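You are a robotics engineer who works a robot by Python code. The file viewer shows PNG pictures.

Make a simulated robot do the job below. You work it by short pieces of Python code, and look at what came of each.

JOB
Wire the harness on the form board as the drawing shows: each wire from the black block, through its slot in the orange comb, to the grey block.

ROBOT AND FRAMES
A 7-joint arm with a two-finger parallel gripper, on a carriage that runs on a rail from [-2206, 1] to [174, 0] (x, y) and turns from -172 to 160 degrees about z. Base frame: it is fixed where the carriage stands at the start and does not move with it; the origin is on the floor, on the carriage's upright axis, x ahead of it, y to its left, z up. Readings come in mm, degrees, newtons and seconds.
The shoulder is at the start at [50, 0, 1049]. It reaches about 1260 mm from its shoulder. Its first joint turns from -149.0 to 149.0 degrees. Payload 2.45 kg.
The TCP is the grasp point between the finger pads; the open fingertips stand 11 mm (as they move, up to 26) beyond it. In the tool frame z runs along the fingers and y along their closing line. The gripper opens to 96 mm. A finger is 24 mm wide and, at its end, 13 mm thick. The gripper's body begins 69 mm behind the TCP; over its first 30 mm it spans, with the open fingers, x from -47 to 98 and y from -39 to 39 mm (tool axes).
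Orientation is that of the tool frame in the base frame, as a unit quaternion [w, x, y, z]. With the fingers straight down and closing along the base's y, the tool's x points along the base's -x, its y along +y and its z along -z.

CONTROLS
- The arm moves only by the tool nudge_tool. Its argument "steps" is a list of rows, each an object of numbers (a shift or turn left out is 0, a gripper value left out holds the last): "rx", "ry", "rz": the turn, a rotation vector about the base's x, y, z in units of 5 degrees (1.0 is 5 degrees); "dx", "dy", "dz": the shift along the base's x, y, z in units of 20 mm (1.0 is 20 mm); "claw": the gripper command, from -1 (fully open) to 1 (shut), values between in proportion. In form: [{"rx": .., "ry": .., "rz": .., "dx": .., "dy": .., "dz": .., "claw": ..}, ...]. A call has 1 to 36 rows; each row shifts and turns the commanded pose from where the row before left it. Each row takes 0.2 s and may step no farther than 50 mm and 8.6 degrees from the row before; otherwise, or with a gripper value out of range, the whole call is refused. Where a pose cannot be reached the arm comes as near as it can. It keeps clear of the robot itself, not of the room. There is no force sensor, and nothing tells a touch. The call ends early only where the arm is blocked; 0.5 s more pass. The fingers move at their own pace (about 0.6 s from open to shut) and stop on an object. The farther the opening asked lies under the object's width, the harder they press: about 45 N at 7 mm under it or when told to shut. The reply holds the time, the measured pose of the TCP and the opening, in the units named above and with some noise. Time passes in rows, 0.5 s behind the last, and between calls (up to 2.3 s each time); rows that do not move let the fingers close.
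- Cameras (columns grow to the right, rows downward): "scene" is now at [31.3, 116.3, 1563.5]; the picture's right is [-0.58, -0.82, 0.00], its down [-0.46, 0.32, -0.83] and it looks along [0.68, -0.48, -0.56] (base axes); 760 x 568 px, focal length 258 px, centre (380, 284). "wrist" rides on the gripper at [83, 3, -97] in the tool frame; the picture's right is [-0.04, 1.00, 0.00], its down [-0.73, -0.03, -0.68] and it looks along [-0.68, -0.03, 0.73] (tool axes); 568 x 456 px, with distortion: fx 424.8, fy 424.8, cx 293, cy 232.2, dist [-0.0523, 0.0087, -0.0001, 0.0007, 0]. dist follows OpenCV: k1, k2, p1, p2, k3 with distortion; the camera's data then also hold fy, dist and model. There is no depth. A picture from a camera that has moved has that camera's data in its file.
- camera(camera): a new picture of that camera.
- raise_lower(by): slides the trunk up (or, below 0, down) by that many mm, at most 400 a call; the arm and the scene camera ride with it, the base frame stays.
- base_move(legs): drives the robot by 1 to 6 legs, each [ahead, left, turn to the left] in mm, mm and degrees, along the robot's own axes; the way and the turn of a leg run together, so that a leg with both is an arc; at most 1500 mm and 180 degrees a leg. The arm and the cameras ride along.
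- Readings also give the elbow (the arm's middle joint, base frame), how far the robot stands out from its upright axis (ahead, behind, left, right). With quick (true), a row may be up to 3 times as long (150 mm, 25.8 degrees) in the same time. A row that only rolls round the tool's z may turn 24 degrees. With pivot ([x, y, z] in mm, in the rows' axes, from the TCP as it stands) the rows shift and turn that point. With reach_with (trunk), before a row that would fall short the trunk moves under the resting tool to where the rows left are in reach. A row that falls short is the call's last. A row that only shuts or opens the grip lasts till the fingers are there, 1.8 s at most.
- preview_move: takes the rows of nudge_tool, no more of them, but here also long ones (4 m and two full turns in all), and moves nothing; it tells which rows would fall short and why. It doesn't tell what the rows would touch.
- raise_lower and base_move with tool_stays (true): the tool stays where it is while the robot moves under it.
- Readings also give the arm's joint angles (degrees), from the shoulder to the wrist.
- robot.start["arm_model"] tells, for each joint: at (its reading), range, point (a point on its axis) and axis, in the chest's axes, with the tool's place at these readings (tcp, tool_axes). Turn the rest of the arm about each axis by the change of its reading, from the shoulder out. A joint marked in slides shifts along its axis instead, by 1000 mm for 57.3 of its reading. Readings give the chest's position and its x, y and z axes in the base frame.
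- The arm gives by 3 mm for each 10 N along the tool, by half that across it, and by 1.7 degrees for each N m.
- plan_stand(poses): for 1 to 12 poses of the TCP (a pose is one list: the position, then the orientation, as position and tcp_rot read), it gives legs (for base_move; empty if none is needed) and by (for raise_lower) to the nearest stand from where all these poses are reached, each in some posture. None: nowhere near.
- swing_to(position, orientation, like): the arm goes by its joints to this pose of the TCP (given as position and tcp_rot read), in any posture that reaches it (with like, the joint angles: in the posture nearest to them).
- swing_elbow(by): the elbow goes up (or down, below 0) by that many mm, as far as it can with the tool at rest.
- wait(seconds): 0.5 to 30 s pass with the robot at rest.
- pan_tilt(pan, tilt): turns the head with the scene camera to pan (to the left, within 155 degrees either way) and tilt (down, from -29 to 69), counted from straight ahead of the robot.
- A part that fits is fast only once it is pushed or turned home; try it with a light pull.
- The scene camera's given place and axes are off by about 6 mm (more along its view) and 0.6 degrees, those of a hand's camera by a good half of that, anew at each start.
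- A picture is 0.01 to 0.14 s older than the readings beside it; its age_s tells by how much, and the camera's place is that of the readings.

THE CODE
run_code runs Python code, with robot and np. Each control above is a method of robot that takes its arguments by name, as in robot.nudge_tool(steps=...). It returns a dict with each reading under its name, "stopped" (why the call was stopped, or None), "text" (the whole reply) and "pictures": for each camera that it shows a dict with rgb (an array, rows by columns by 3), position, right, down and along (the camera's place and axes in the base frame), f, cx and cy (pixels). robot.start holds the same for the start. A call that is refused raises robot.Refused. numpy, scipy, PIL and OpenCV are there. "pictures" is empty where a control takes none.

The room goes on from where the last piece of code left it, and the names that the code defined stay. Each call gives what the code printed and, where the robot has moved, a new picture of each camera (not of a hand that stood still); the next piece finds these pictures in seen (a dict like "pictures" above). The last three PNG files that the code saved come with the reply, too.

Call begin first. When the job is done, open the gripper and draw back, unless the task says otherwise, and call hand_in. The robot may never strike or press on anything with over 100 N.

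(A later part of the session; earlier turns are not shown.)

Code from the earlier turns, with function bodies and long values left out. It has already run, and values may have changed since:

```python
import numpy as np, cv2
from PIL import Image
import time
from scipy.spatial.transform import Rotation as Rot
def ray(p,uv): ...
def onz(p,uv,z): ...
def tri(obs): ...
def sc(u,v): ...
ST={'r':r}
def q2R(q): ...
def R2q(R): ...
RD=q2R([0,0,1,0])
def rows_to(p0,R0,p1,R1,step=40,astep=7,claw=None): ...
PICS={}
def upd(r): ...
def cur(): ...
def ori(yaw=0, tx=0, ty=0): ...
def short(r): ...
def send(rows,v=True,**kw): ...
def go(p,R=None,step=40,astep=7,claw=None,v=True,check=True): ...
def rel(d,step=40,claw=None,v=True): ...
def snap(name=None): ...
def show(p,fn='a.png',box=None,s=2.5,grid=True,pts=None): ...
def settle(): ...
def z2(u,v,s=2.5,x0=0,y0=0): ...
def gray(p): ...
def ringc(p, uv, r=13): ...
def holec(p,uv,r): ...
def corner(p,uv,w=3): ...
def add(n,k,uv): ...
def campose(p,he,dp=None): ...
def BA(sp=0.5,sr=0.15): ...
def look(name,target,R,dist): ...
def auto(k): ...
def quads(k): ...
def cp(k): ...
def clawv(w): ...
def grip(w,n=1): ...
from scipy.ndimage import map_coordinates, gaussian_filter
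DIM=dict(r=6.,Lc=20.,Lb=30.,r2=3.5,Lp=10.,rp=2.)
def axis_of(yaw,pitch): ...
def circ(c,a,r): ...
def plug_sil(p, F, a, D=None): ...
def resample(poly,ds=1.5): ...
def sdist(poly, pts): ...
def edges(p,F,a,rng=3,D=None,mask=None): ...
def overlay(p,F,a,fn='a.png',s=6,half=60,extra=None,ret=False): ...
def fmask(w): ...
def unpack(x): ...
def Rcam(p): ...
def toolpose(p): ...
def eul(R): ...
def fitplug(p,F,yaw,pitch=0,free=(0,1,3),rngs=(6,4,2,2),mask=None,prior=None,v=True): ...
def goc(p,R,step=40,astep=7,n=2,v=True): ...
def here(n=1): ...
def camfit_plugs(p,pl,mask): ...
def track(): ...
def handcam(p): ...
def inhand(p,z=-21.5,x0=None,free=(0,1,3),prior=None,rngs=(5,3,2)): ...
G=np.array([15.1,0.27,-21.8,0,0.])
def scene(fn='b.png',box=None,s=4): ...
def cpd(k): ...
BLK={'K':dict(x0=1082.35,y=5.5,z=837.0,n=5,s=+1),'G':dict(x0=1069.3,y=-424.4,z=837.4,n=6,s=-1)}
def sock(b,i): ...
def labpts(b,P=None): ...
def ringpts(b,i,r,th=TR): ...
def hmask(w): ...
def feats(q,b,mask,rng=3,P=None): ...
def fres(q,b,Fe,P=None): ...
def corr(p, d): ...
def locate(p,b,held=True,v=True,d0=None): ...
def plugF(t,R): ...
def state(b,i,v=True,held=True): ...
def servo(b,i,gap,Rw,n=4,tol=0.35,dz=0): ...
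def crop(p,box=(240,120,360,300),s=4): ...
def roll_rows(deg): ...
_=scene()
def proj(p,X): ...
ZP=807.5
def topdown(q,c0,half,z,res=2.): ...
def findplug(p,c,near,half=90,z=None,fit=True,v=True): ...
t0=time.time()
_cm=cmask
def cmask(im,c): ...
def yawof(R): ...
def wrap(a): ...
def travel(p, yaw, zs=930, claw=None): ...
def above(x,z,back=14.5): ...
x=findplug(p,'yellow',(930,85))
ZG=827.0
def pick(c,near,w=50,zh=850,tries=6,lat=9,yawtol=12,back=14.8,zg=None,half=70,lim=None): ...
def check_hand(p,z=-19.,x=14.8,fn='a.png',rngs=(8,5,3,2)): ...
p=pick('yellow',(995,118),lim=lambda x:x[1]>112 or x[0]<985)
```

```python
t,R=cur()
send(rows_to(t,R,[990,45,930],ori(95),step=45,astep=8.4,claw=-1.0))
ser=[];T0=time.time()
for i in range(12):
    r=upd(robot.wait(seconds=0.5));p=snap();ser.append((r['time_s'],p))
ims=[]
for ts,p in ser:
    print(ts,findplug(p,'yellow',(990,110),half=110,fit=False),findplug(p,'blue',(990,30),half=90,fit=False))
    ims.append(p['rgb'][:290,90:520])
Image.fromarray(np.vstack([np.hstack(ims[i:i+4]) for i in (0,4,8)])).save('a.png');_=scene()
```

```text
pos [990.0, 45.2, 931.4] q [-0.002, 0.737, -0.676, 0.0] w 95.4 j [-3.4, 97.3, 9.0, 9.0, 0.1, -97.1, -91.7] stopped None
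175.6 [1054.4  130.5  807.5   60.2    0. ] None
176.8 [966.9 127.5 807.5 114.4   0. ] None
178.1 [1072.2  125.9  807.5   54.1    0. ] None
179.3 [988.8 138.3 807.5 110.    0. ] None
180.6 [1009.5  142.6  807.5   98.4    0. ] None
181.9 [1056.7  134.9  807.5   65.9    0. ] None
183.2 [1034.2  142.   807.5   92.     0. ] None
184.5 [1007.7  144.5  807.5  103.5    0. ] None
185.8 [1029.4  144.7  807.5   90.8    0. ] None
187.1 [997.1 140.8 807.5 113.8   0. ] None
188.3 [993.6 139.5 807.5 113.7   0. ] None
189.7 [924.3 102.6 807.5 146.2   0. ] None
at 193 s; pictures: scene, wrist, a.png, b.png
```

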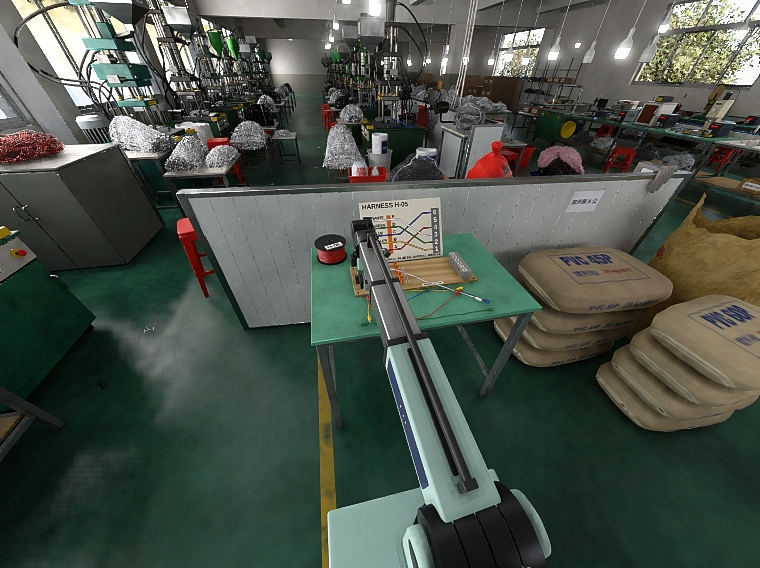

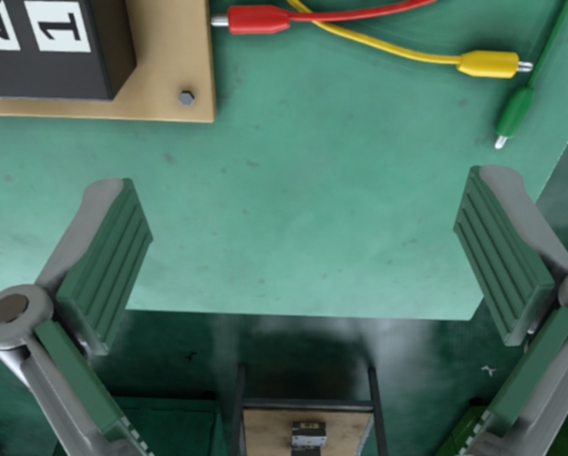

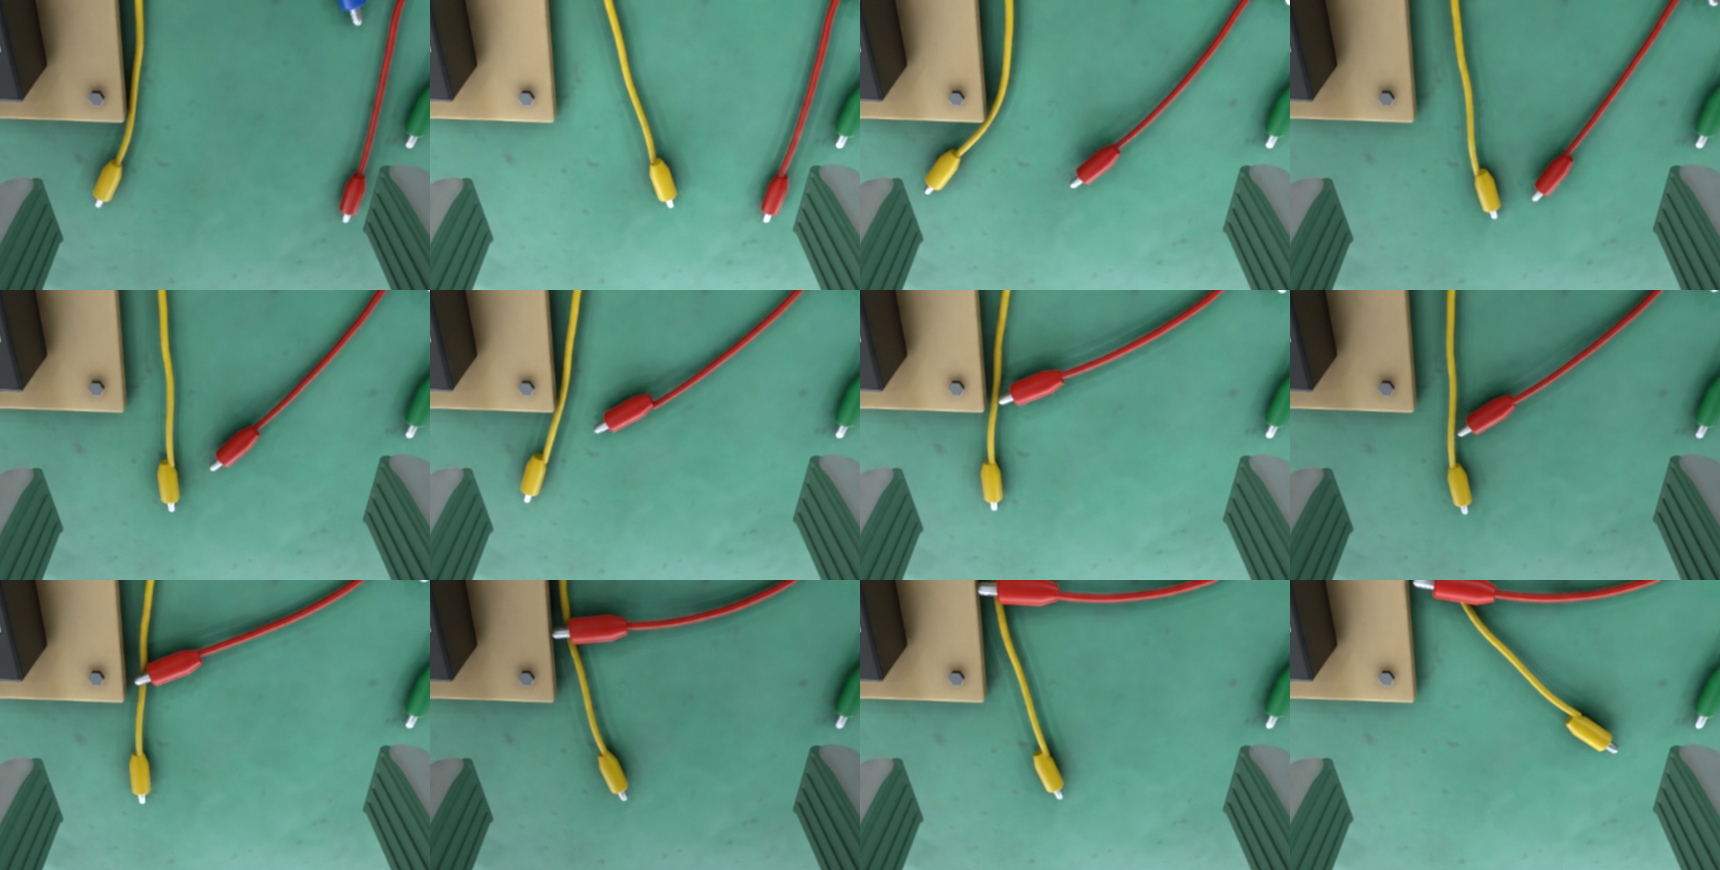

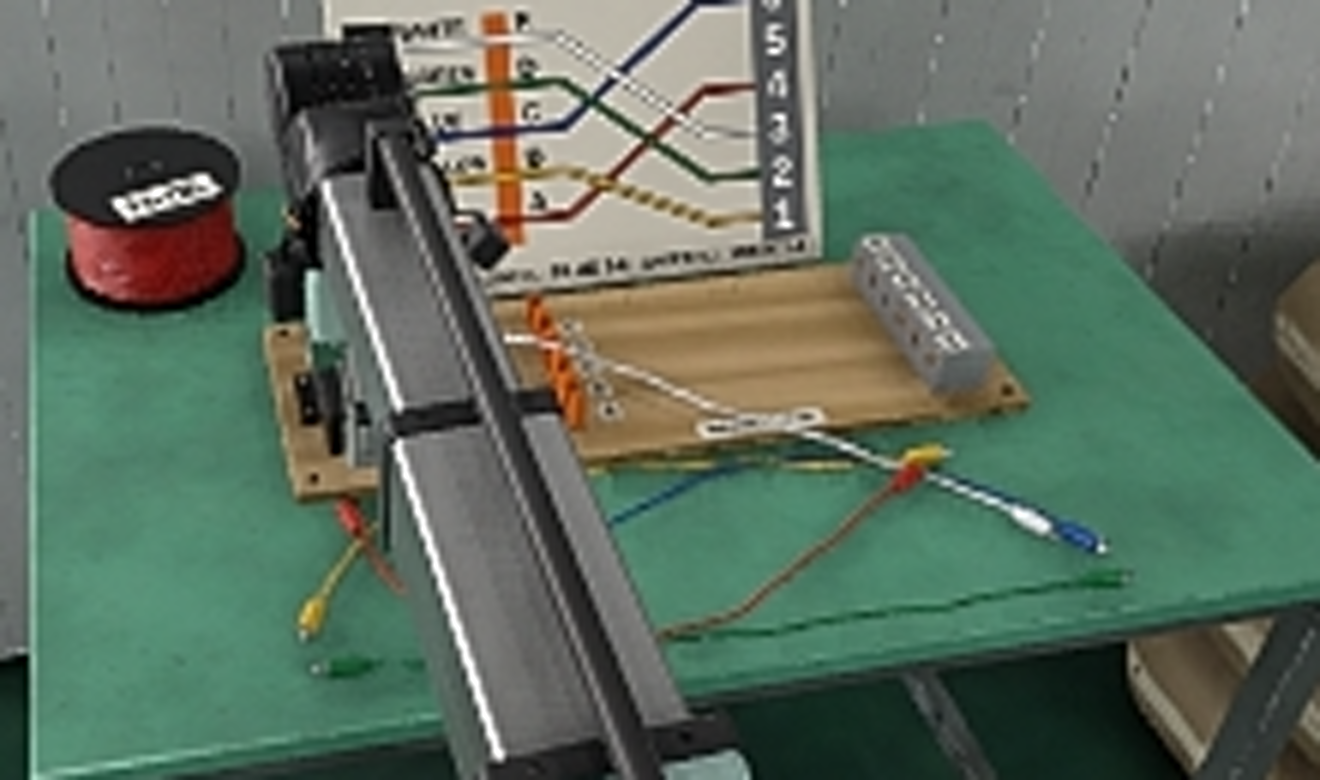

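```python
def cmask(im,c,hand=False):
    f=im.astype(np.float32);R_,G_,B_=f[...,0],f[...,1],f[...,2]
    if c=='green': return (B_<0.745*G_)&(R_<0.56*G_)&(G_>(35 if hand else 70))&(R_+B_<1.22*G_)
    if hand:
        if c=='white': return (R_>0.8*G_)&(B_>0.95*G_)&(G_>70)
        if c=='yellow': return (B_<0.45*G_)&(R_>0.9*G_)&(R_<1.42*G_)&(R_>45)
        if c=='red': return (R_>1.6*G_)&(R_>1.6*B_)&(R_>35)&(B_>0.5*G_)
        if c=='blue': return (B_>1.25*G_)&(B_>1.5*R_)&(B_>35)
    return _cm(im,c)
for k in ['P1','P2','P3','y1']: print(k,findplug(PICS[k],'green',(880,70),fit=False),findplug(PICS[k],'green',(880,70),v=False))
def coarse_inhand(p,c,z=-19.):
    h=handcam(p);m=cmask(p['rgb'],c,True).astype(np.float32);best=[]
    s=np.linspace(-24,-1,12);ins=np.array([[a,b,0] for a in s for b in (-2.8,0,2.8)]+[[a,b,0] for a in np.linspace(-18,-1,6) for b in (-4.2,4.2)])
    outs=np.array([[a,b,0] for a in (7,9,11,13) for b in (-4,-3,3,4)]+[[a,b,0] for a in (-33,-35,-37,-39) for b in (-4.2,-3.5,3.5,4.2)])
    ends=np.array([[a,b,0] for a in (1,2.5,4) for b in (-2.8,0,2.8)]+[[a,b,0] for a in (-26,-27.5) for b in (-2.8,2.8)])
    xs=np.arange(-25,60,.5)
    for x in xs:
        f=lambda P:(lambda u:map_coordinates(m,[u[:,1],u[:,0]],order=1).mean())(proj(h,P+[x,.27,z]))
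        best.append(f(ins)+.7*f(ends)-.7*f(outs))
    best=np.array(best);i=np.where(best>best.max()-.02)[0];return xs[i].mean(),best.max()
for k in ['w_grip','w_lift','w_k1']: print(coarse_inhand(PICS[k],'white',-20.3))
def measure_hand(p,c,z=-19.,fn='a.png',sz=1.2):
    x,sc_=coarse_inhand(p,c,z);print('coarse x',x,'score %.2f'%sc_)
    g=inhand(p,x0=np.array([x,0.27,z,0,0]),free=(0,1,2,3,4),prior=[20,1,sz/3,2,2.],rngs=(6,3,2))
    if fn: overlay(handcam(p),g[:3],axis_of(*g[3:]),fn=fn)
    return g
t0=time.time()
for k in ['w_grip','w_lift','w_k1']: measure_hand(PICS[k],'white',-19.5,fn=None)
print(time.time()-t0);t0=time.time();locate(PICS['w_k1'],'K');print(time.time()-t0)
def toolR(b,tilt=0):
    # tool turn that points the held plug straight at the block
    base=ori(90*BLK[b]['s'],ty=tilt)
    Rg=Rot.from_euler('ZY',[G[3],-G[4]],degrees=True)
    return (base*RD.inv())*Rg.inv()*RD
def tcp_for(b,i,gap,Rw,dz=0): return sock(b,i)+[0,-BLK[b]['s']*gap,dz]-(Rw*RD.inv()).apply(G[:3])
def plug_in(b,i,Rw,dz=0.,release=True):
    s=BLK[b]['s'];ims=[]
    e,t,R,p=servo(b,i,13,Rw,n=4,tol=0.5,dz=dz);ims.append(crop(p,s=3))
    if np.abs(e-[0,-13*s,dz])[[0,2]].max()>0.8: print('not lined up');Image.fromarray(np.hstack(ims)).save('b.png');return False
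    d1=-5-s*e[1];rel([-e[0],s*d1,dz-e[2]],step=2,v=False);e,t,R,p=state(b,i);ims.append(crop(p,s=3))
    if s*e[1]<-8.2:
        print('pin did not enter');rel([0,-s*8,0],step=3,v=False);Image.fromarray(np.hstack(ims)).save('b.png');return False
    rel([0,s*10,0],step=2,v=False);e1,t,R,p=state(b,i);ims.append(crop(p,s=3))
    rel([0,-s*6.8,0],step=3.5,v=False);e,t,R,p=state(b,i);ims.append(crop(p,s=3))
    ok=s*e1[1]>-1.3 and abs(e[1]-e1[1])<0.45
    if ok and release:
        send([dict(dy=s*1.8/20),dict(dy=0.),dict(claw=clawv(16.3))]+rows_to([0,0,0],RD,[0,0,16],RD,8)+rows_to([0,0,0],RD,[0,-s*25,40],RD,25),v=False)
        p=snap('seat');ims.append(crop(p,(240,60,360,240),s=3))
    Image.fromarray(np.hstack(ims)).save('b.png');print('seated' if ok else 'NOT seated',ST['r']['time_s']);return ok
def path(pts,Rs=None,step=40,astep=8.4):
    t,R=cur();rows=[]
    for j,q in enumerate(pts):
        R1=R if Rs is None or Rs[j] is None else Rs[j];rows+=rows_to(t,R,q,R1,step,astep);t,R=np.array(q,float),R1
    return send(rows)
def carry_black(i):
    t,R=cur();Rw=toolR('K');tg=tcp_for('K',i,24,Rw,2)
    path([t+[0,0,30],t+[10,-10,85],[tg[0]-30,-55,925],[tg[0],tg[1]-8,890],tg],[None,None,Rw,Rw,Rw],step=35);return Rw
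```

```text
P1 [873.   77.  807.5  83.7   0. ] [874.8  77.6 807.5  80.2   0. ]
P2 [871.   78.2 807.5  87.9   0. ] [870.8  79.  807.5  88.6   0. ]
P3 [870.7  78.7 807.5  87.1   0. ] [870.4  80.4 807.5  88.3   0. ]
y1 [869.9  79.4 807.5  85.2   0. ] [869.   80.2 807.5  88.6   0. ]
(np.float64(14.0), np.float32(1.4533342))
(np.float64(13.75), np.float32(1.5346138))
(np.float64(14.7), np.float32(1.584132))
coarse x 13.25 score 1.43
plug [15.21, 0.23, -21.78, 0.09, 3.09] n 62 20 rms 1.01
coarse x 13.25 score 1.53
plug [14.62, 0.3, -21.15, -0.02, 1.64] n 50 18 rms 1.55
coarse x 13.833333333333334 score 1.58
plug [15.05, 0.27, -21.43, 0.08, 3.02] n 55 20 rms 1.08
1.8903918266296387
loc [-0.2, -0.14, -1.01, 0.0, 0.02, -0.05] rings [(1, 14), (2, 36), (3, 36), (5, 33)] corners 10 rms 0.31
0.22594118118286133
at 193 s; pictures: none, as the robot has not moved
```

```python
def measure_hand(p,c,z=-19.,fn='a.png'):
    x,sc_=coarse_inhand(p,c,z);print('coarse x',x,'score %.2f'%sc_)
    g=inhand(p,x0=np.array([x,0.27,z,0,0]),free=(0,1,2,3),prior=[20,1,.4,2,2.],rngs=(6,3,2))
    if fn: overlay(handcam(p),g[:3],axis_of(*g[3:]),fn=fn)
    return g,sc_
t,R=cur()
send(rows_to(t,R,[870,63,850],ori(88),step=45,claw=clawv(32)),v=False)
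p=pick('green',(870,67),w=32,half=45,lat=3,yawtol=8)
if p is not None and 10.8<ST['r']['grip_width']<13.5:
    g,sc_=measure_hand(p,'green')
```

```text
not seen
at 198 s; pictures: scene, wrist
```

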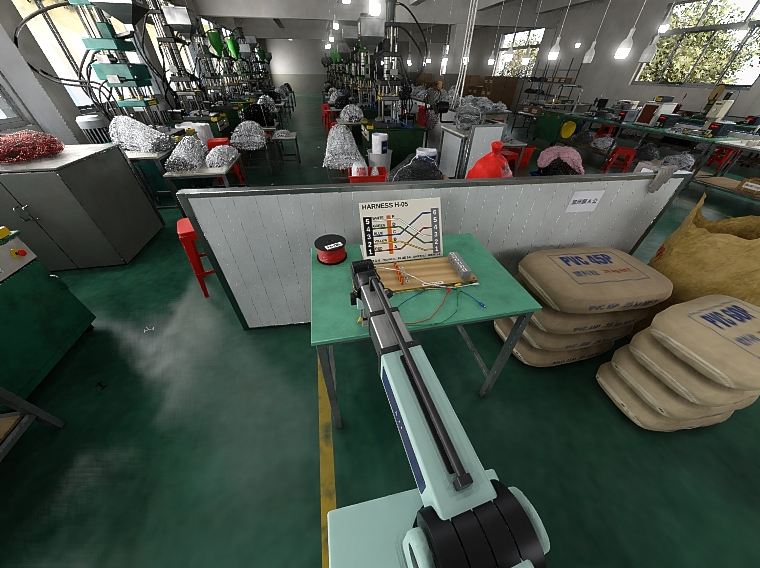

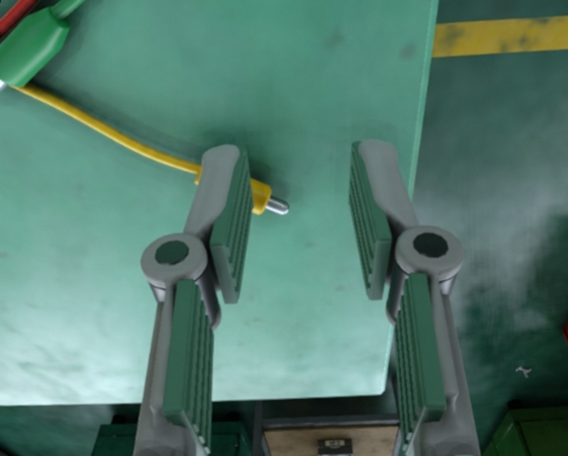

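```python
t,R=cur()
send(rows_to(t,R,[950,-70,950],ori(90),step=48,claw=-1.0))
p=snap('v1');show(p,'a.png',s=2)
for c in ['green','red','yellow','blue']: print(c,findplug(p,c,(950,20),half=130,fit=False))
```

```text
pos [949.3, -68.3, 950.9] q [0.001, 0.708, -0.707, -0.004] w 95.9 j [5.5, 99.2, 8.1, 8.1, 0.1, -99.5, -95.4] stopped None
green [972.    9.3 807.5  32.    0. ]
red [1026.6   40.7  807.5   48.9    0. ]
yellow [919.7 119.5 807.5 118.5   0. ]
blue [878.8 -34.5 807.5 140.4   0. ]
at 203 s; pictures: scene, wrist, a.png
```

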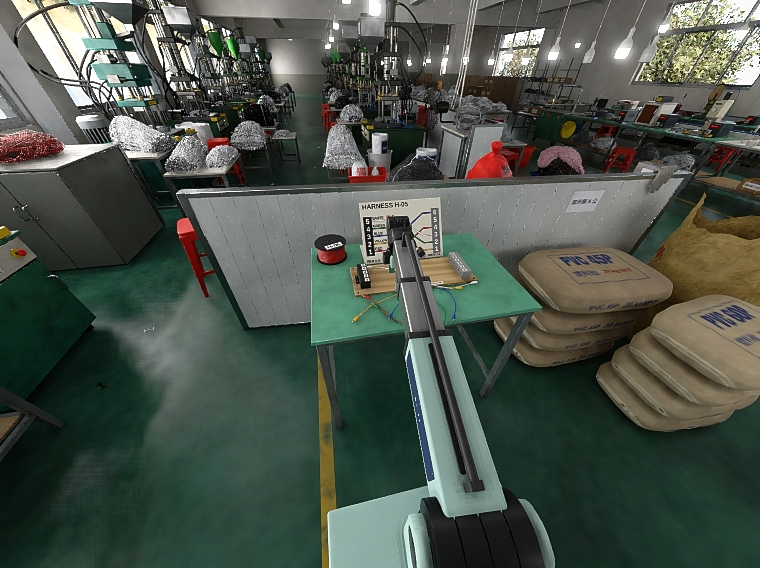

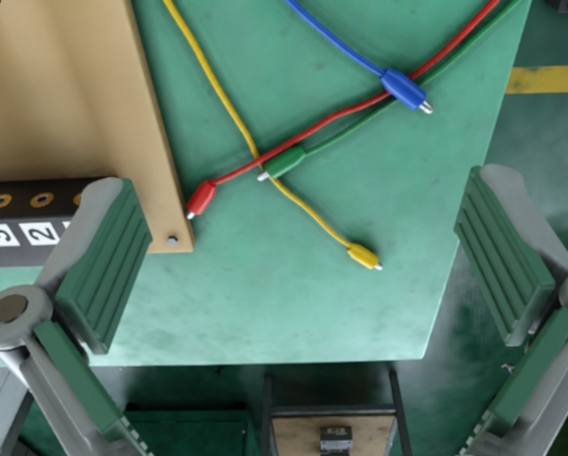

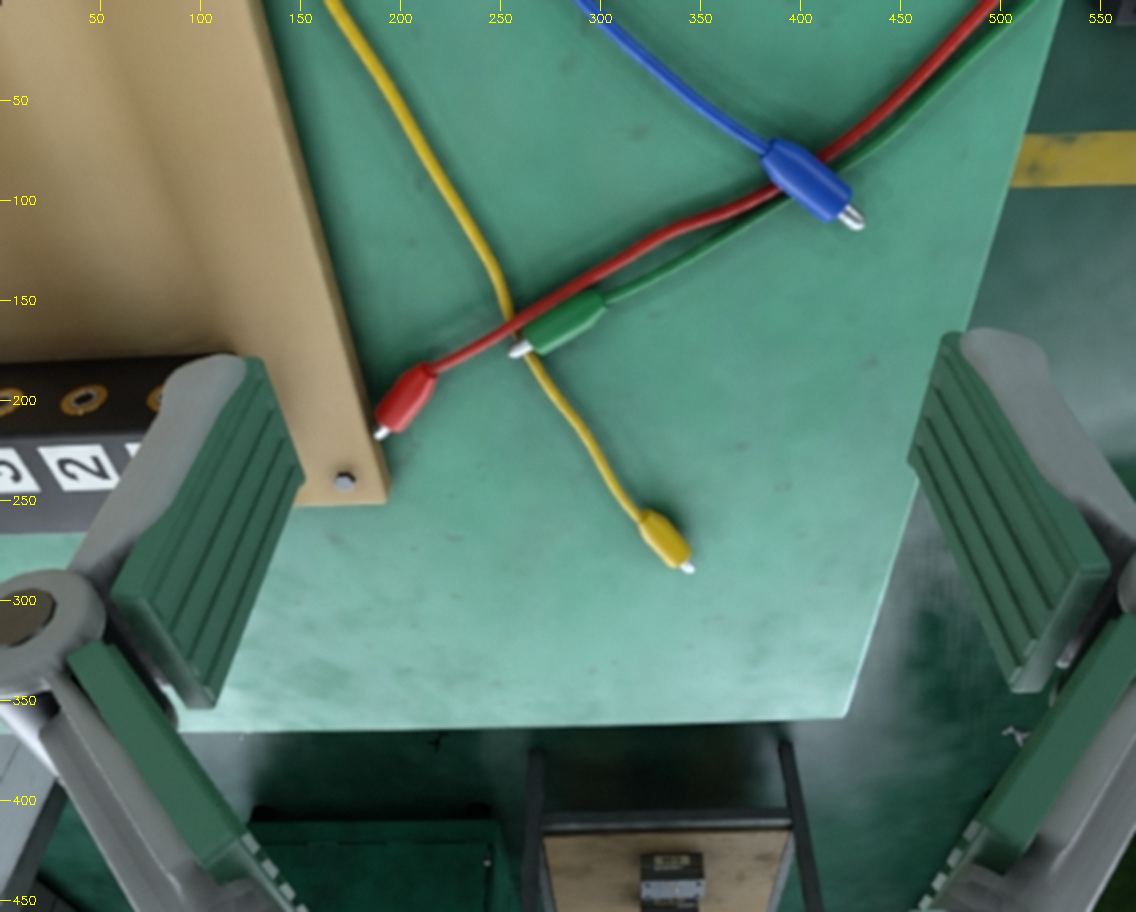

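```python
def scshow(p=None,fn='b.png',s=7):
    p=p or seen['scene'];c=proj(p,[1050,-200,820])[0].astype(int);show(p,fn,box=(c[0]-100,c[1]-45,c[0]+110,c[1]+65),s=s,grid=True)
scshow()
show(dict(seen['wrist']),'a.png',box=(150,0,568,290),s=3.5)
```

```text
at 203 s; pictures: b.png, a.png
```

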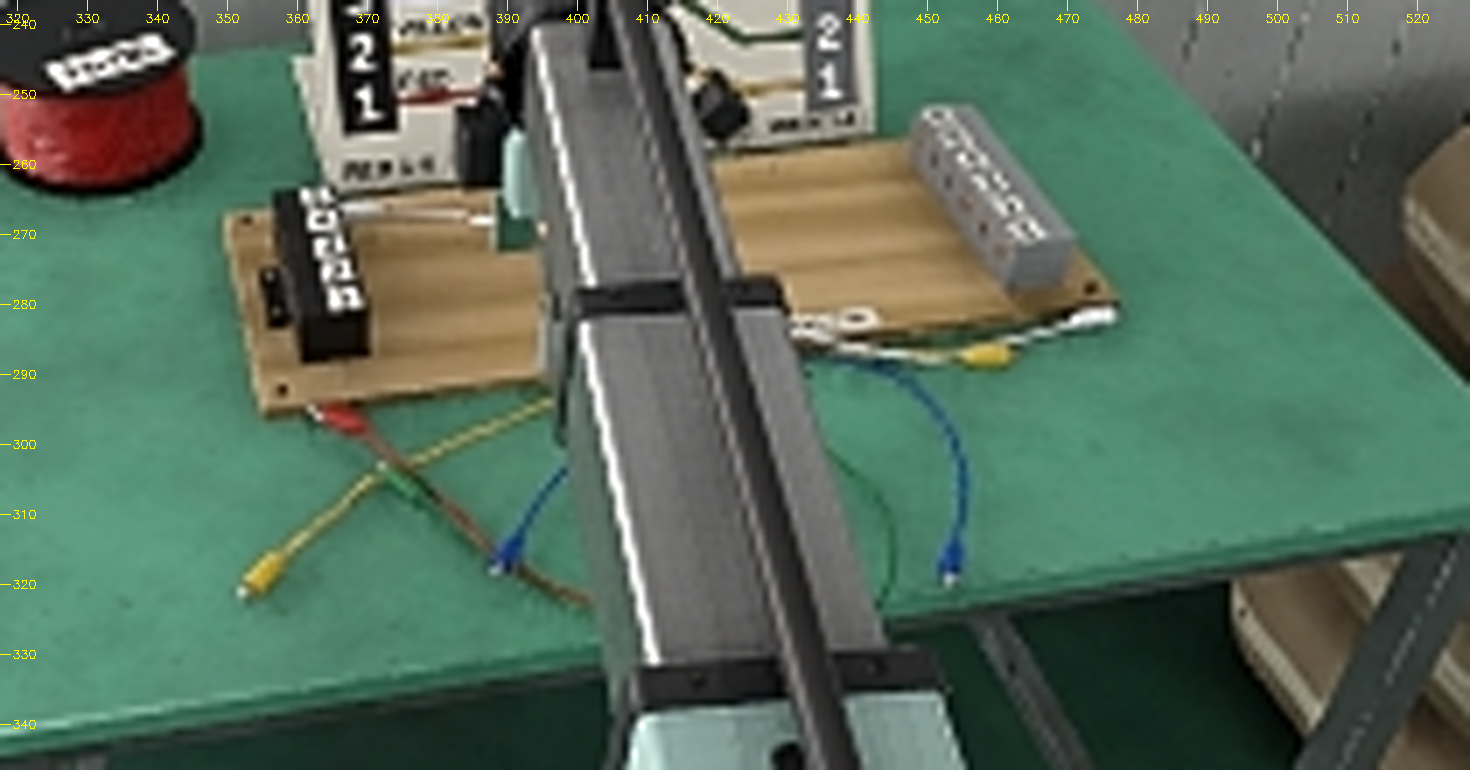

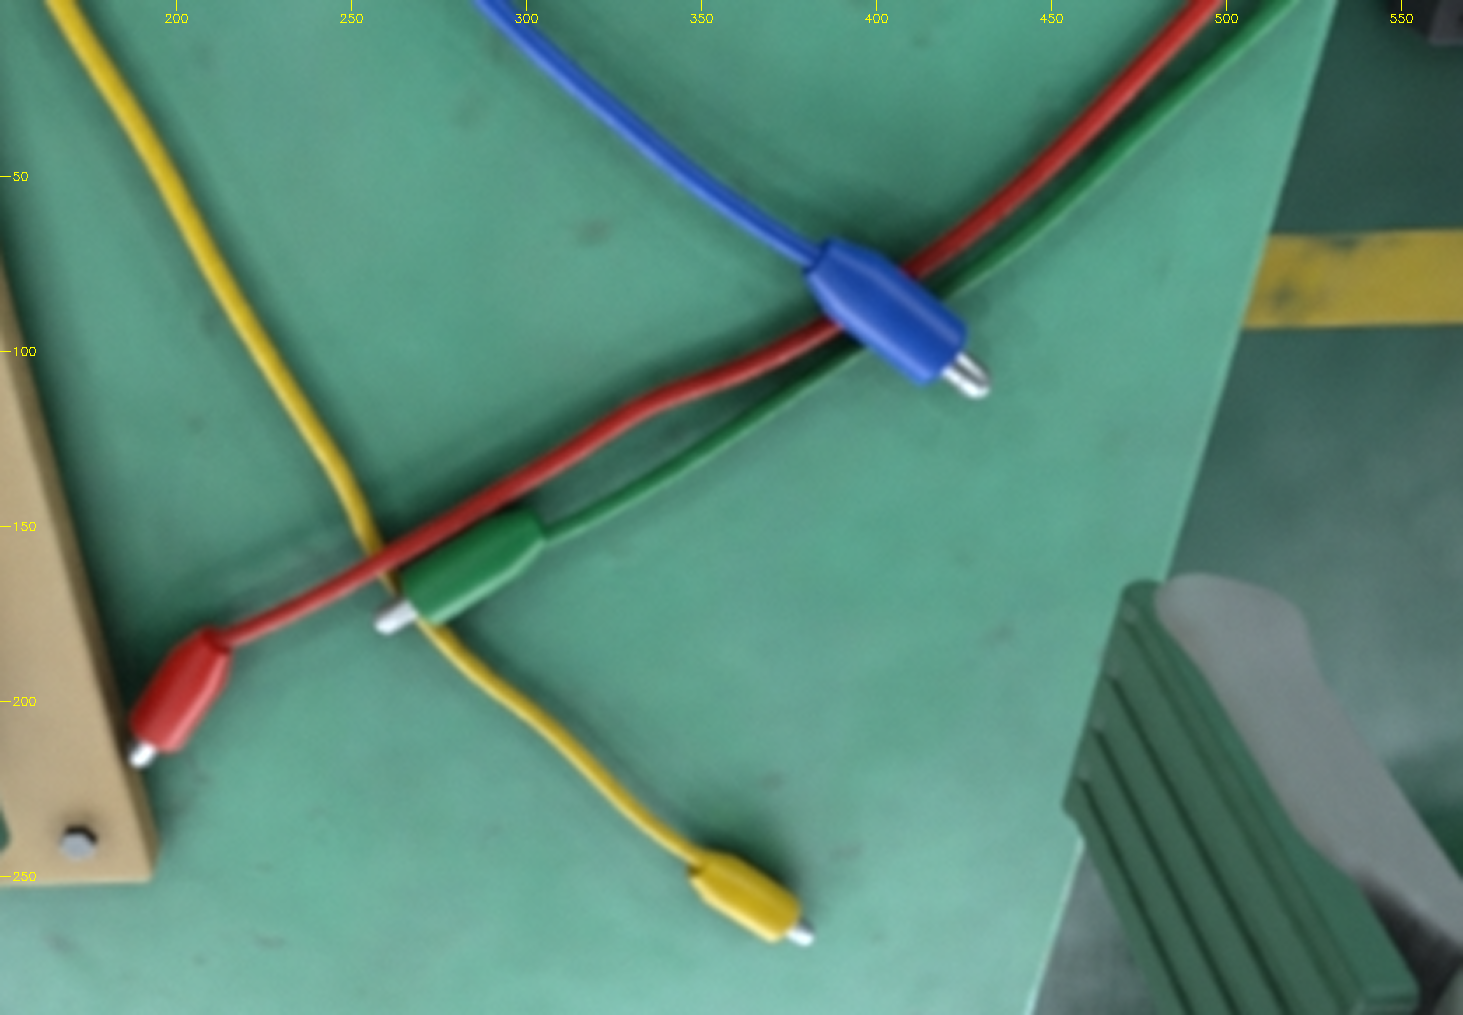

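```python
COLS=['red','green','blue','yellow','white']
BOARD=(1028,1252,-502,82)
def scan(p,near,half=110,z=805):
    im,Xg,Yg=topdown(cp(p),near,half,z);M={}
    for c in COLS:
        m=cmask(im,c).astype(np.uint8);m=cv2.morphologyEx(m,cv2.MORPH_OPEN,np.ones((3,3),np.uint8))
        n,lab,st,_=cv2.connectedComponentsWithStats(m);keep=np.r_[False,st[1:,4]>(260 if c=='white' else 60)];M[c]=keep[lab]
    return dict(im=im,M=M,x0=Xg[0,0],y0=Yg[0,0],X=Xg,Y=Yg)
def samp(S,m,P):
    i=np.round((S['x0']-P[:,0])*2).astype(int);j=np.round((S['y0']-P[:,1])*2).astype(int)
    ok=(i>=0)&(j>=0)&(i<m.shape[0])&(j<m.shape[1]);o=np.zeros(len(P),bool);o[ok]=m[i[ok],j[ok]];return o
def trace(S,c,p0,ang,L=100,ds=6):
    P=[np.array(p0[:2],float)];miss=0
    while (len(P)-1)*ds<L:
        da=np.radians(np.arange(-55,56,2.5));A=ang+da;Q=P[-1]+ds*np.stack([np.cos(A),np.sin(A)],1);h=samp(S,S['M'][c],Q)
        if h.any():
            k=np.where(h)[0];k0=k[np.argmin(np.abs(da[k]))];k=k[np.abs(k-k0)<=16];d=da[k].mean();miss=0
        else:
            d=0;miss+=1
            if miss>3: return np.array(P[:-3])
        P.append(P[-1]+ds*np.array([np.cos(ang+d),np.sin(ang+d)]));ang+=.7*d
    return np.array(P)
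def clear(S,c,ctr,yaw,w,onboard=False):
    a=axis_of(yaw,0)[:2];n=np.array([-a[1],a[0]]);s,l=np.meshgrid(np.arange(-13.5,14,1.5),np.arange(-w/2-15,w/2+15.1,1.5));s,l=s.ravel(),l.ravel()
    P=ctr[:2]+np.outer(s,a)+np.outer(l,n)
    inb=(P[:,0]>BOARD[0])&(P[:,0]<BOARD[1])&(P[:,1]>BOARD[2])&(P[:,1]<BOARD[3])
    if not onboard and inb.any(): return False
    bad=sum(samp(S,S['M'][k],P).sum() for k in COLS if k!=c)+(samp(S,S['M'][c],P)&(np.abs(l)>10)).sum()
    return bad<4
def cands(p,c,near,half=110,z=None,onboard=False):
    x=findplug(p,c,near,half=half,fit=False,z=z)
    if x is None: return None,None,[]
    S=scan(p,x[:2],z=x[2]-2.5);a=axis_of(x[3],0)[:2];W=trace(S,c,x[:2]-a*25,np.radians(x[3]+180));out=[]
    def mw(ctr,yaw):
        for w in (56,46,38,30,22):
            if clear(S,c,ctr,yaw,w,onboard): return w
        return 0
    out.append((0,x[:2]-a*14.8,x[3],mw(x[:2]-a*14.8,x[3])))
    for j in range(3,len(W)-2):
        d=W[j-2]-W[j+2];yw=np.degrees(np.arctan2(d[1],d[0]));out.append((10+6*j,W[j],yw,mw(W[j],yw)))
    return x,S,out
def drop_close(t,R,ctr,yw,zg,w0,wend=3):
    tg=np.r_[ctr[:2],zg+3];rows=rows_to(t,R,tg,ori(yw),step=28,astep=8.4,claw=clawv(w0))
    rows+=[dict(dz=-3/20,claw=clawv(min(w0,34))),dict(dz=0.,claw=clawv(wend)),dict(claw=clawv(wend))]
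    return send(rows)
x,S,out=cands(PICS['v1'],'green',(960,5));print(x,[(o[0],o[1],round(o[2]),o[3]) for o in out])
# act
t,R=cur();send(rows_to(t,R,[1,1,1]*np.r_[out[3][1],853],ori(30),step=48,astep=8.5,claw=clawv(46)),v=False)
for k in range(3):
    p=snap('last');t,R=toolpose(p);x,S,out=cands(p,'green',(960,5))
    if x is None: print('not seen');break
    print(x,[(o[0],o[1],round(o[2]),o[3]) for o in out[:6]])
    o=out[0] if out[0][3]>0 else out[min(2,len(out)-1)]
    yw=yawof(R)+wrap(o[2]-yawof(R));ctr=o[1].copy();w0=o[3] or 40
    if np.linalg.norm(ctr-t[:2])<35 and abs(yw-yawof(R))<17:
        if o[0]>0 and not clear(dict(S,M={k_:np.zeros_like(S['M'][k_]) for k_ in COLS}),'green',ctr,yw,w0): print('board in the way');break
        drop_close(t,R,ctr,yw,ZG,w0,0 if o[0]>0 else 3);print('took',o);p=snap('grip');break
    send(rows_to(t,R,np.r_[ctr,853],ori(yw),step=48,astep=8.5),v=False)
show(PICS['last'],'a.png',s=1.5)
```

```text
[972.    9.3 807.5  32.    0. ] [(0, array([959.5,   1.4]), 32, 0), (28, array([934.2, -10.3]), 29, 0), (34, array([928.9, -13. ]), 30, 0), (40, array([923.9, -16.4]), 30, 0)]
[961.6  -3.  807.5  24.7   0. ] [(0, array([948.1,  -9.1]), 25, 56), (28, array([922.2, -15.8]), 23, 0), (34, array([916.7, -18.1]), 23, 0), (40, array([911.3, -20.7]), 25, 0), (46, array([905.6, -22.7]), 27, 0), (52, array([900.5, -25.8]), 27, 0)]
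pos [947.9, -7.6, 829.5] q [0.003, -0.21, 0.978, -0.004] w 11.2 j [0.6, 89.8, 7.6, 7.6, -0.4, -89.5, -24.8] stopped None
took (0, array([948.1,  -9.1]), np.float64(24.692050009555814), 56)
at 212 s; pictures: scene, wrist, a.png
```

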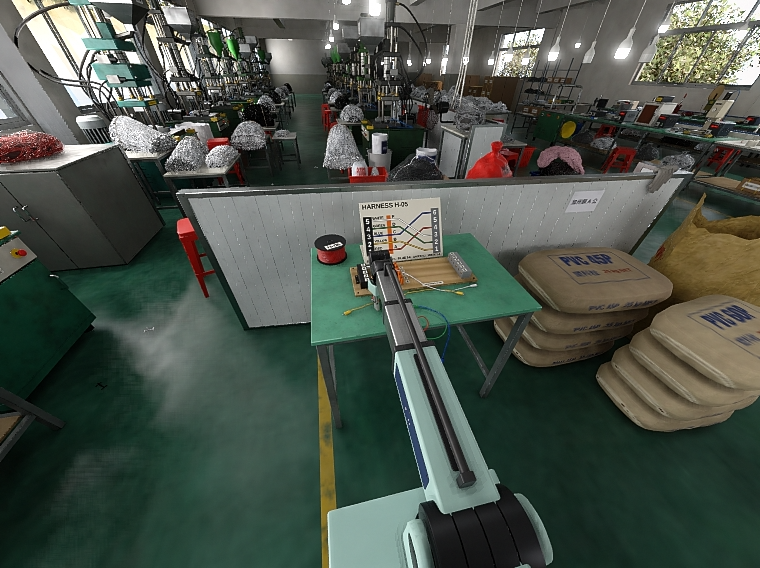

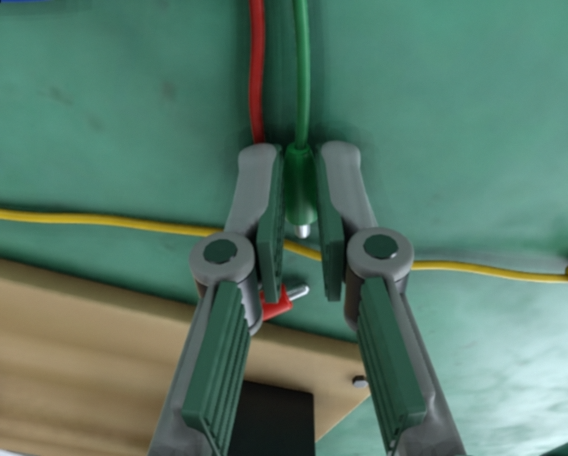

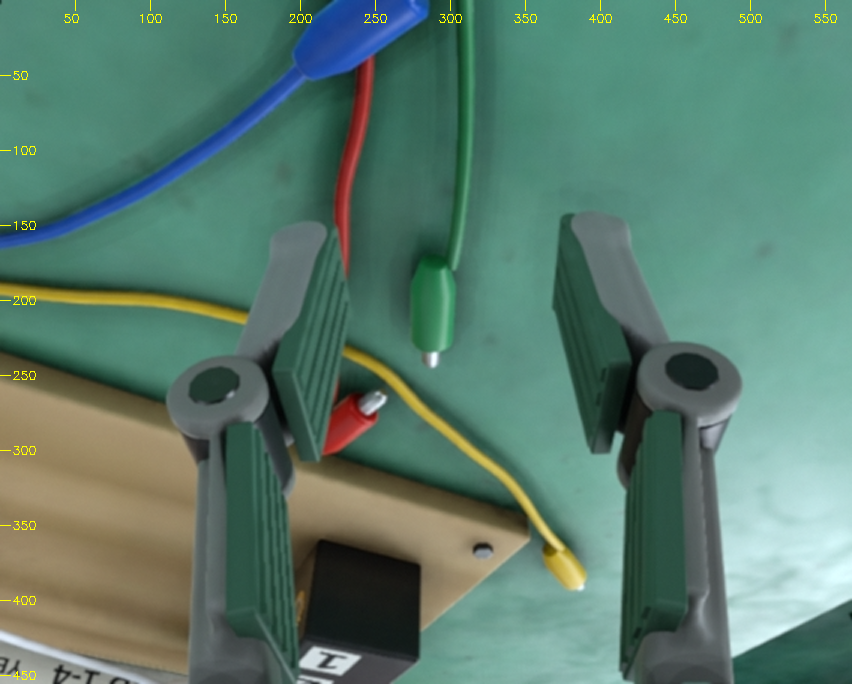

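```python
p=seen['scene'];show(p,'b.png',box=(320,250,520,380),s=7)
g,sc_=measure_hand(PICS['grip'],'green',z=-22)
pp=dict(seen['wrist']);g2,sc_=measure_hand(pp,'green',z=-22,fn=None)
```

```text
coarse x 12.25 score 0.91
plug [12.57, 0.71, -22.08, 3.49, 0.0] n 22 13 rms 1.79
coarse x 7.25 score 1.20
plug [5.69, 0.3, -16.91, 2.03, 0.0] n 22 13 rms 2.48
at 212 s; pictures: b.png, a.png
```

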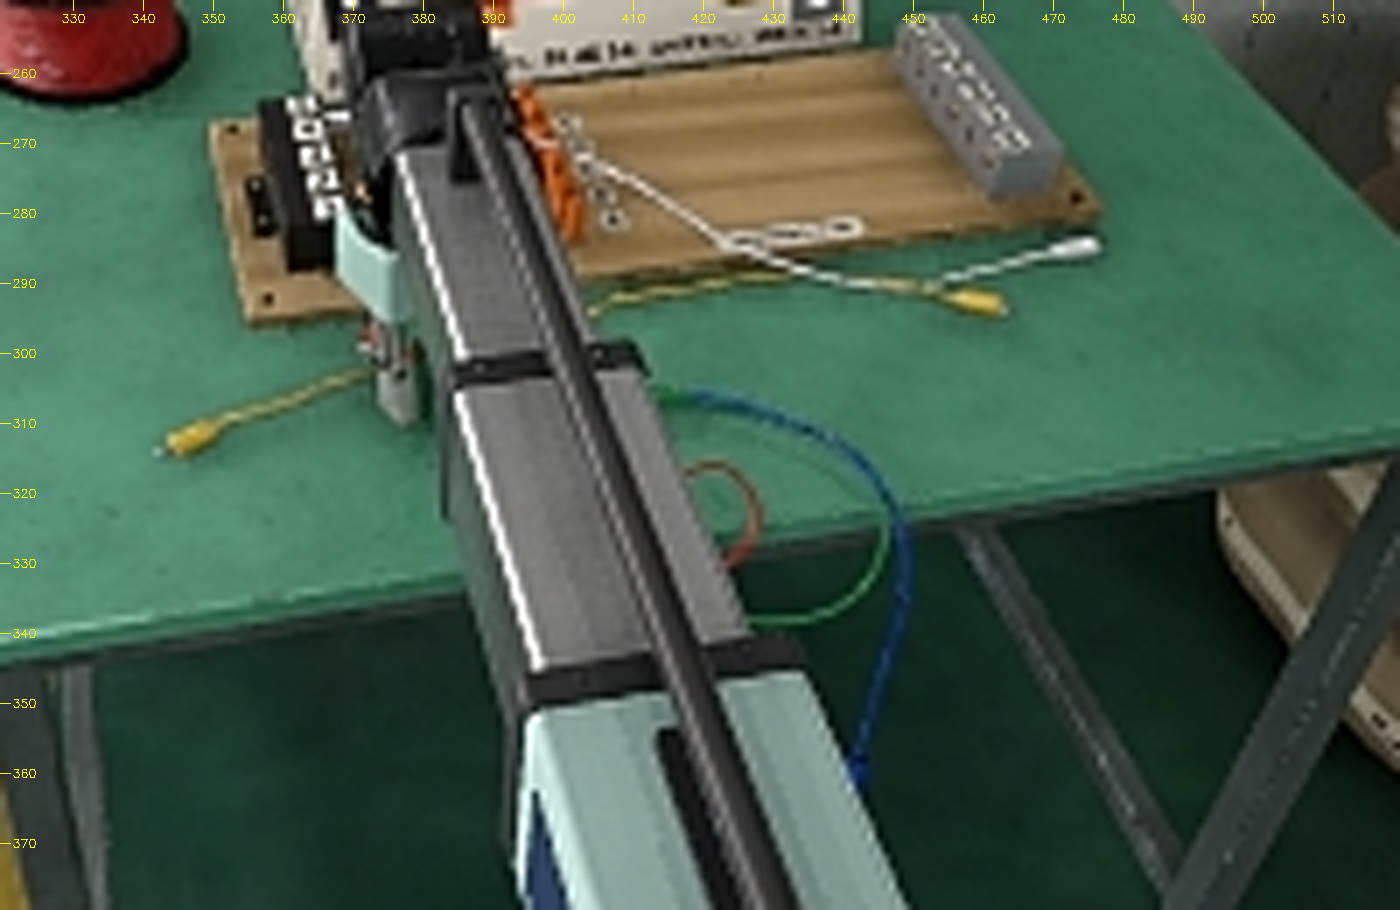

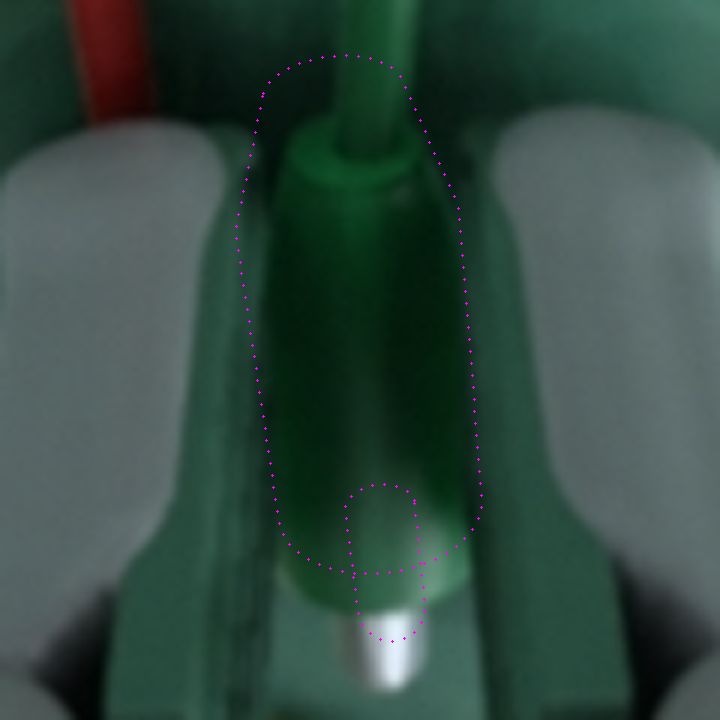

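```python
def inhand2(p,c,z=-19.,sz=1.0,fn='a.png',xs=np.arange(6,30,.5)):
    # coarse by edge strength at the plug's ends, then a fine fit
    h=handcam(p);im=gaussian_filter(p['rgb'].astype(np.float32),(.8,.8,0));best=[]
    for x in xs:
        F=np.array([x,.27,z]);b,pin=plug_sil(h,F,np.array([1.,0,0]));Q,N=resample(b);Q2,N2=resample(pin)
        k=(np.abs(N[:,1])>.6)&(sdist(pin,Q)>1)&~((N[:,1]<0)&(np.abs(Q[:,0]-Q[:,0].mean())<8));k2=(N2[:,1]>.5)&(sdist(b,Q2)>1)
        Q=np.vstack([Q[k],Q2[k2]]);N=np.vstack([N[k],N2[k2]])
        f=lambda U:np.stack([map_coordinates(im[...,j],[U[:,1],U[:,0]],order=1) for j in range(3)],1)
        A,B=f(Q+1.3*N),f(Q-1.3*N);best.append(np.mean(np.linalg.norm(A-B,axis=1)/(np.linalg.norm(A+B,axis=1)/2+40)))
    x=xs[int(np.argmax(best))];print('coarse',x,'%.2f'%max(best))
    g=inhand(p,x0=np.array([x,0.27,z,0,0]),free=(0,1,2,3),prior=[20,.1,sz*.4,.3,2.],rngs=(3,2))
    if fn: overlay(h,g[:3],axis_of(*g[3:]),fn=fn)
    return g
g=inhand2(PICS['grip'],'green',-22.5,fn='c.png')
G=np.array([g[0],0.27,g[2],0,0])
Rw=carry_black(4)
p=snap('g_k');g=inhand2(p,'green',-22.5)
```

```text
coarse 16.5 0.23
plug [16.52, 0.23, -22.88, 0.37, 0.0] n 58 9 rms 1.71
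pos [1165.8, -36.8, 860.2] q [0.002, 0.709, -0.705, 0.001] w 11.2 j [2.2, 91.7, 13.9, 13.9, -0.2, -91.9, -92.4] stopped None
coarse 16.5 0.38
plug [16.46, 0.03, -22.62, -0.53, 0.0] n 49 7 rms 1.60
at 219 s; pictures: scene, wrist, c.png, a.png
```

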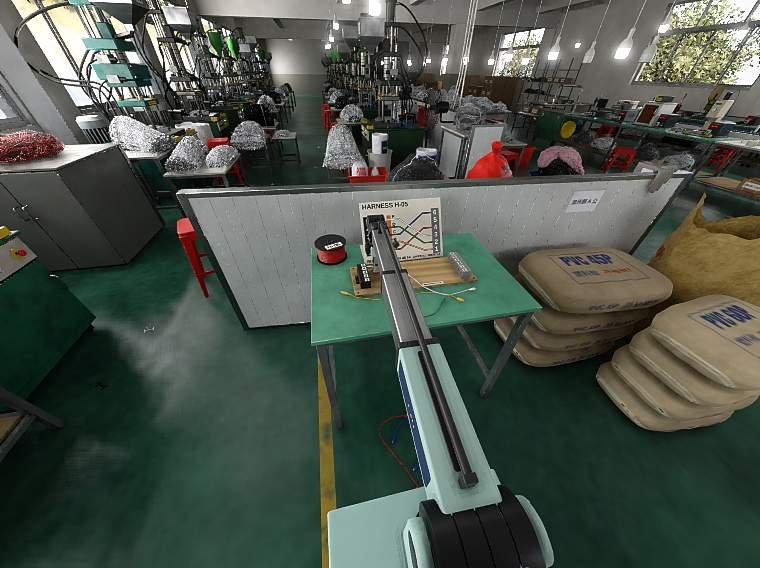

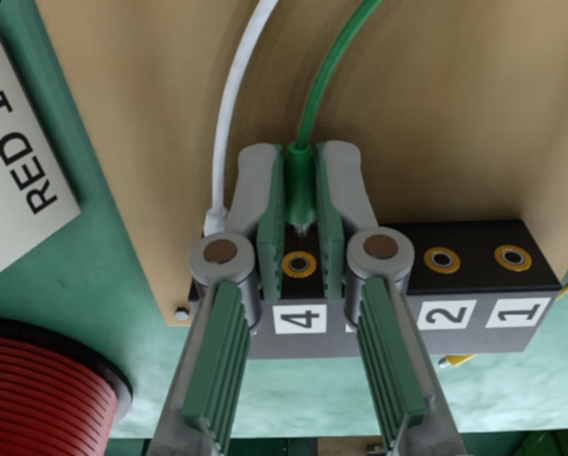

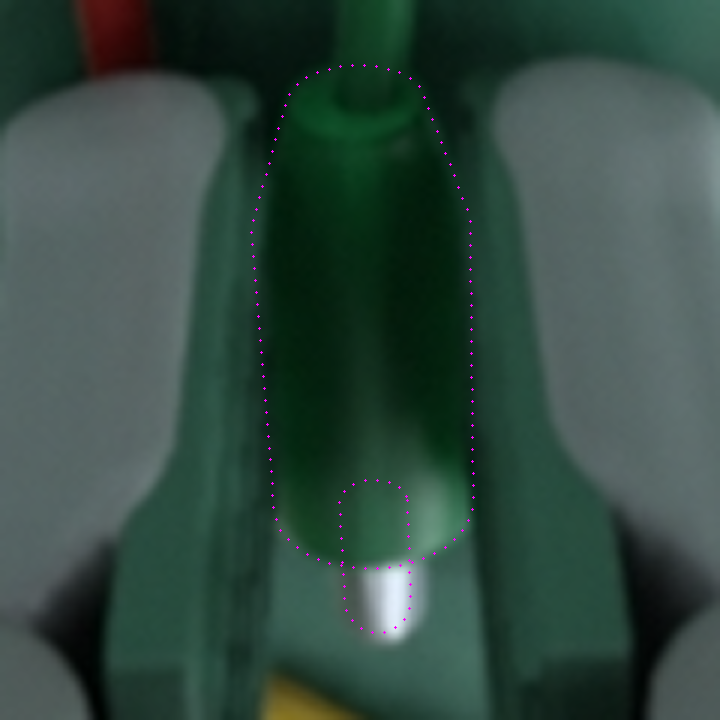

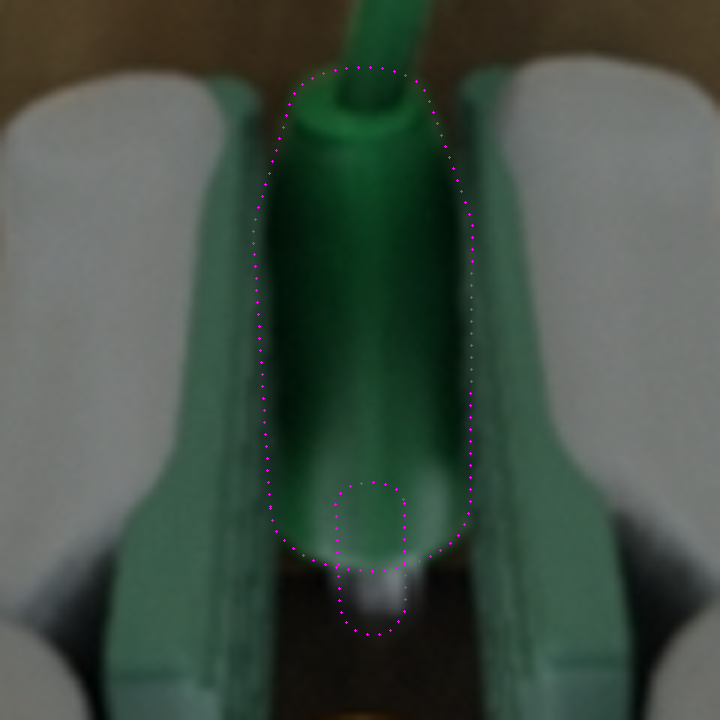

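```python
G=np.array([16.5,0.33,-22.8,0,0])
ok=plug_in('K',4,Rw)
p=robot.camera(camera='scene')['pictures']['scene'];show(p,'a.png',box=(300,250,540,530),s=4)
```

```text
F-sock [-1.72, -24.99, -0.34] axis [-0.002, 1.0, -0.004] nf 3 8 d [-0.2  1.1 -0.5] w 11.2
F-sock [-0.17, -12.48, -0.36] axis [-0.003, 1.0, -0.004] nf 3 6 d [-1.6  0.7 -1.2] w 11.2
F-sock [-0.14, -6.88, -0.96] axis [-0.0, 1.0, -0.008] nf 3 6 d [-0.4  2.1 -1.1] w 11.2
F-sock [-0.13, 0.22, -1.16] axis [-0.002, 1.0, -0.012] nf 3 6 d [ 0.2  1.6 -1.3] w 11.2
F-sock [-0.13, 0.28, -1.17] axis [-0.004, 1.0, -0.003] nf 3 6 d [-1.2  1.4 -0.3] w 11.2
seated 233.0
at 235 s; pictures: scene, wrist, b.png, a.png
```

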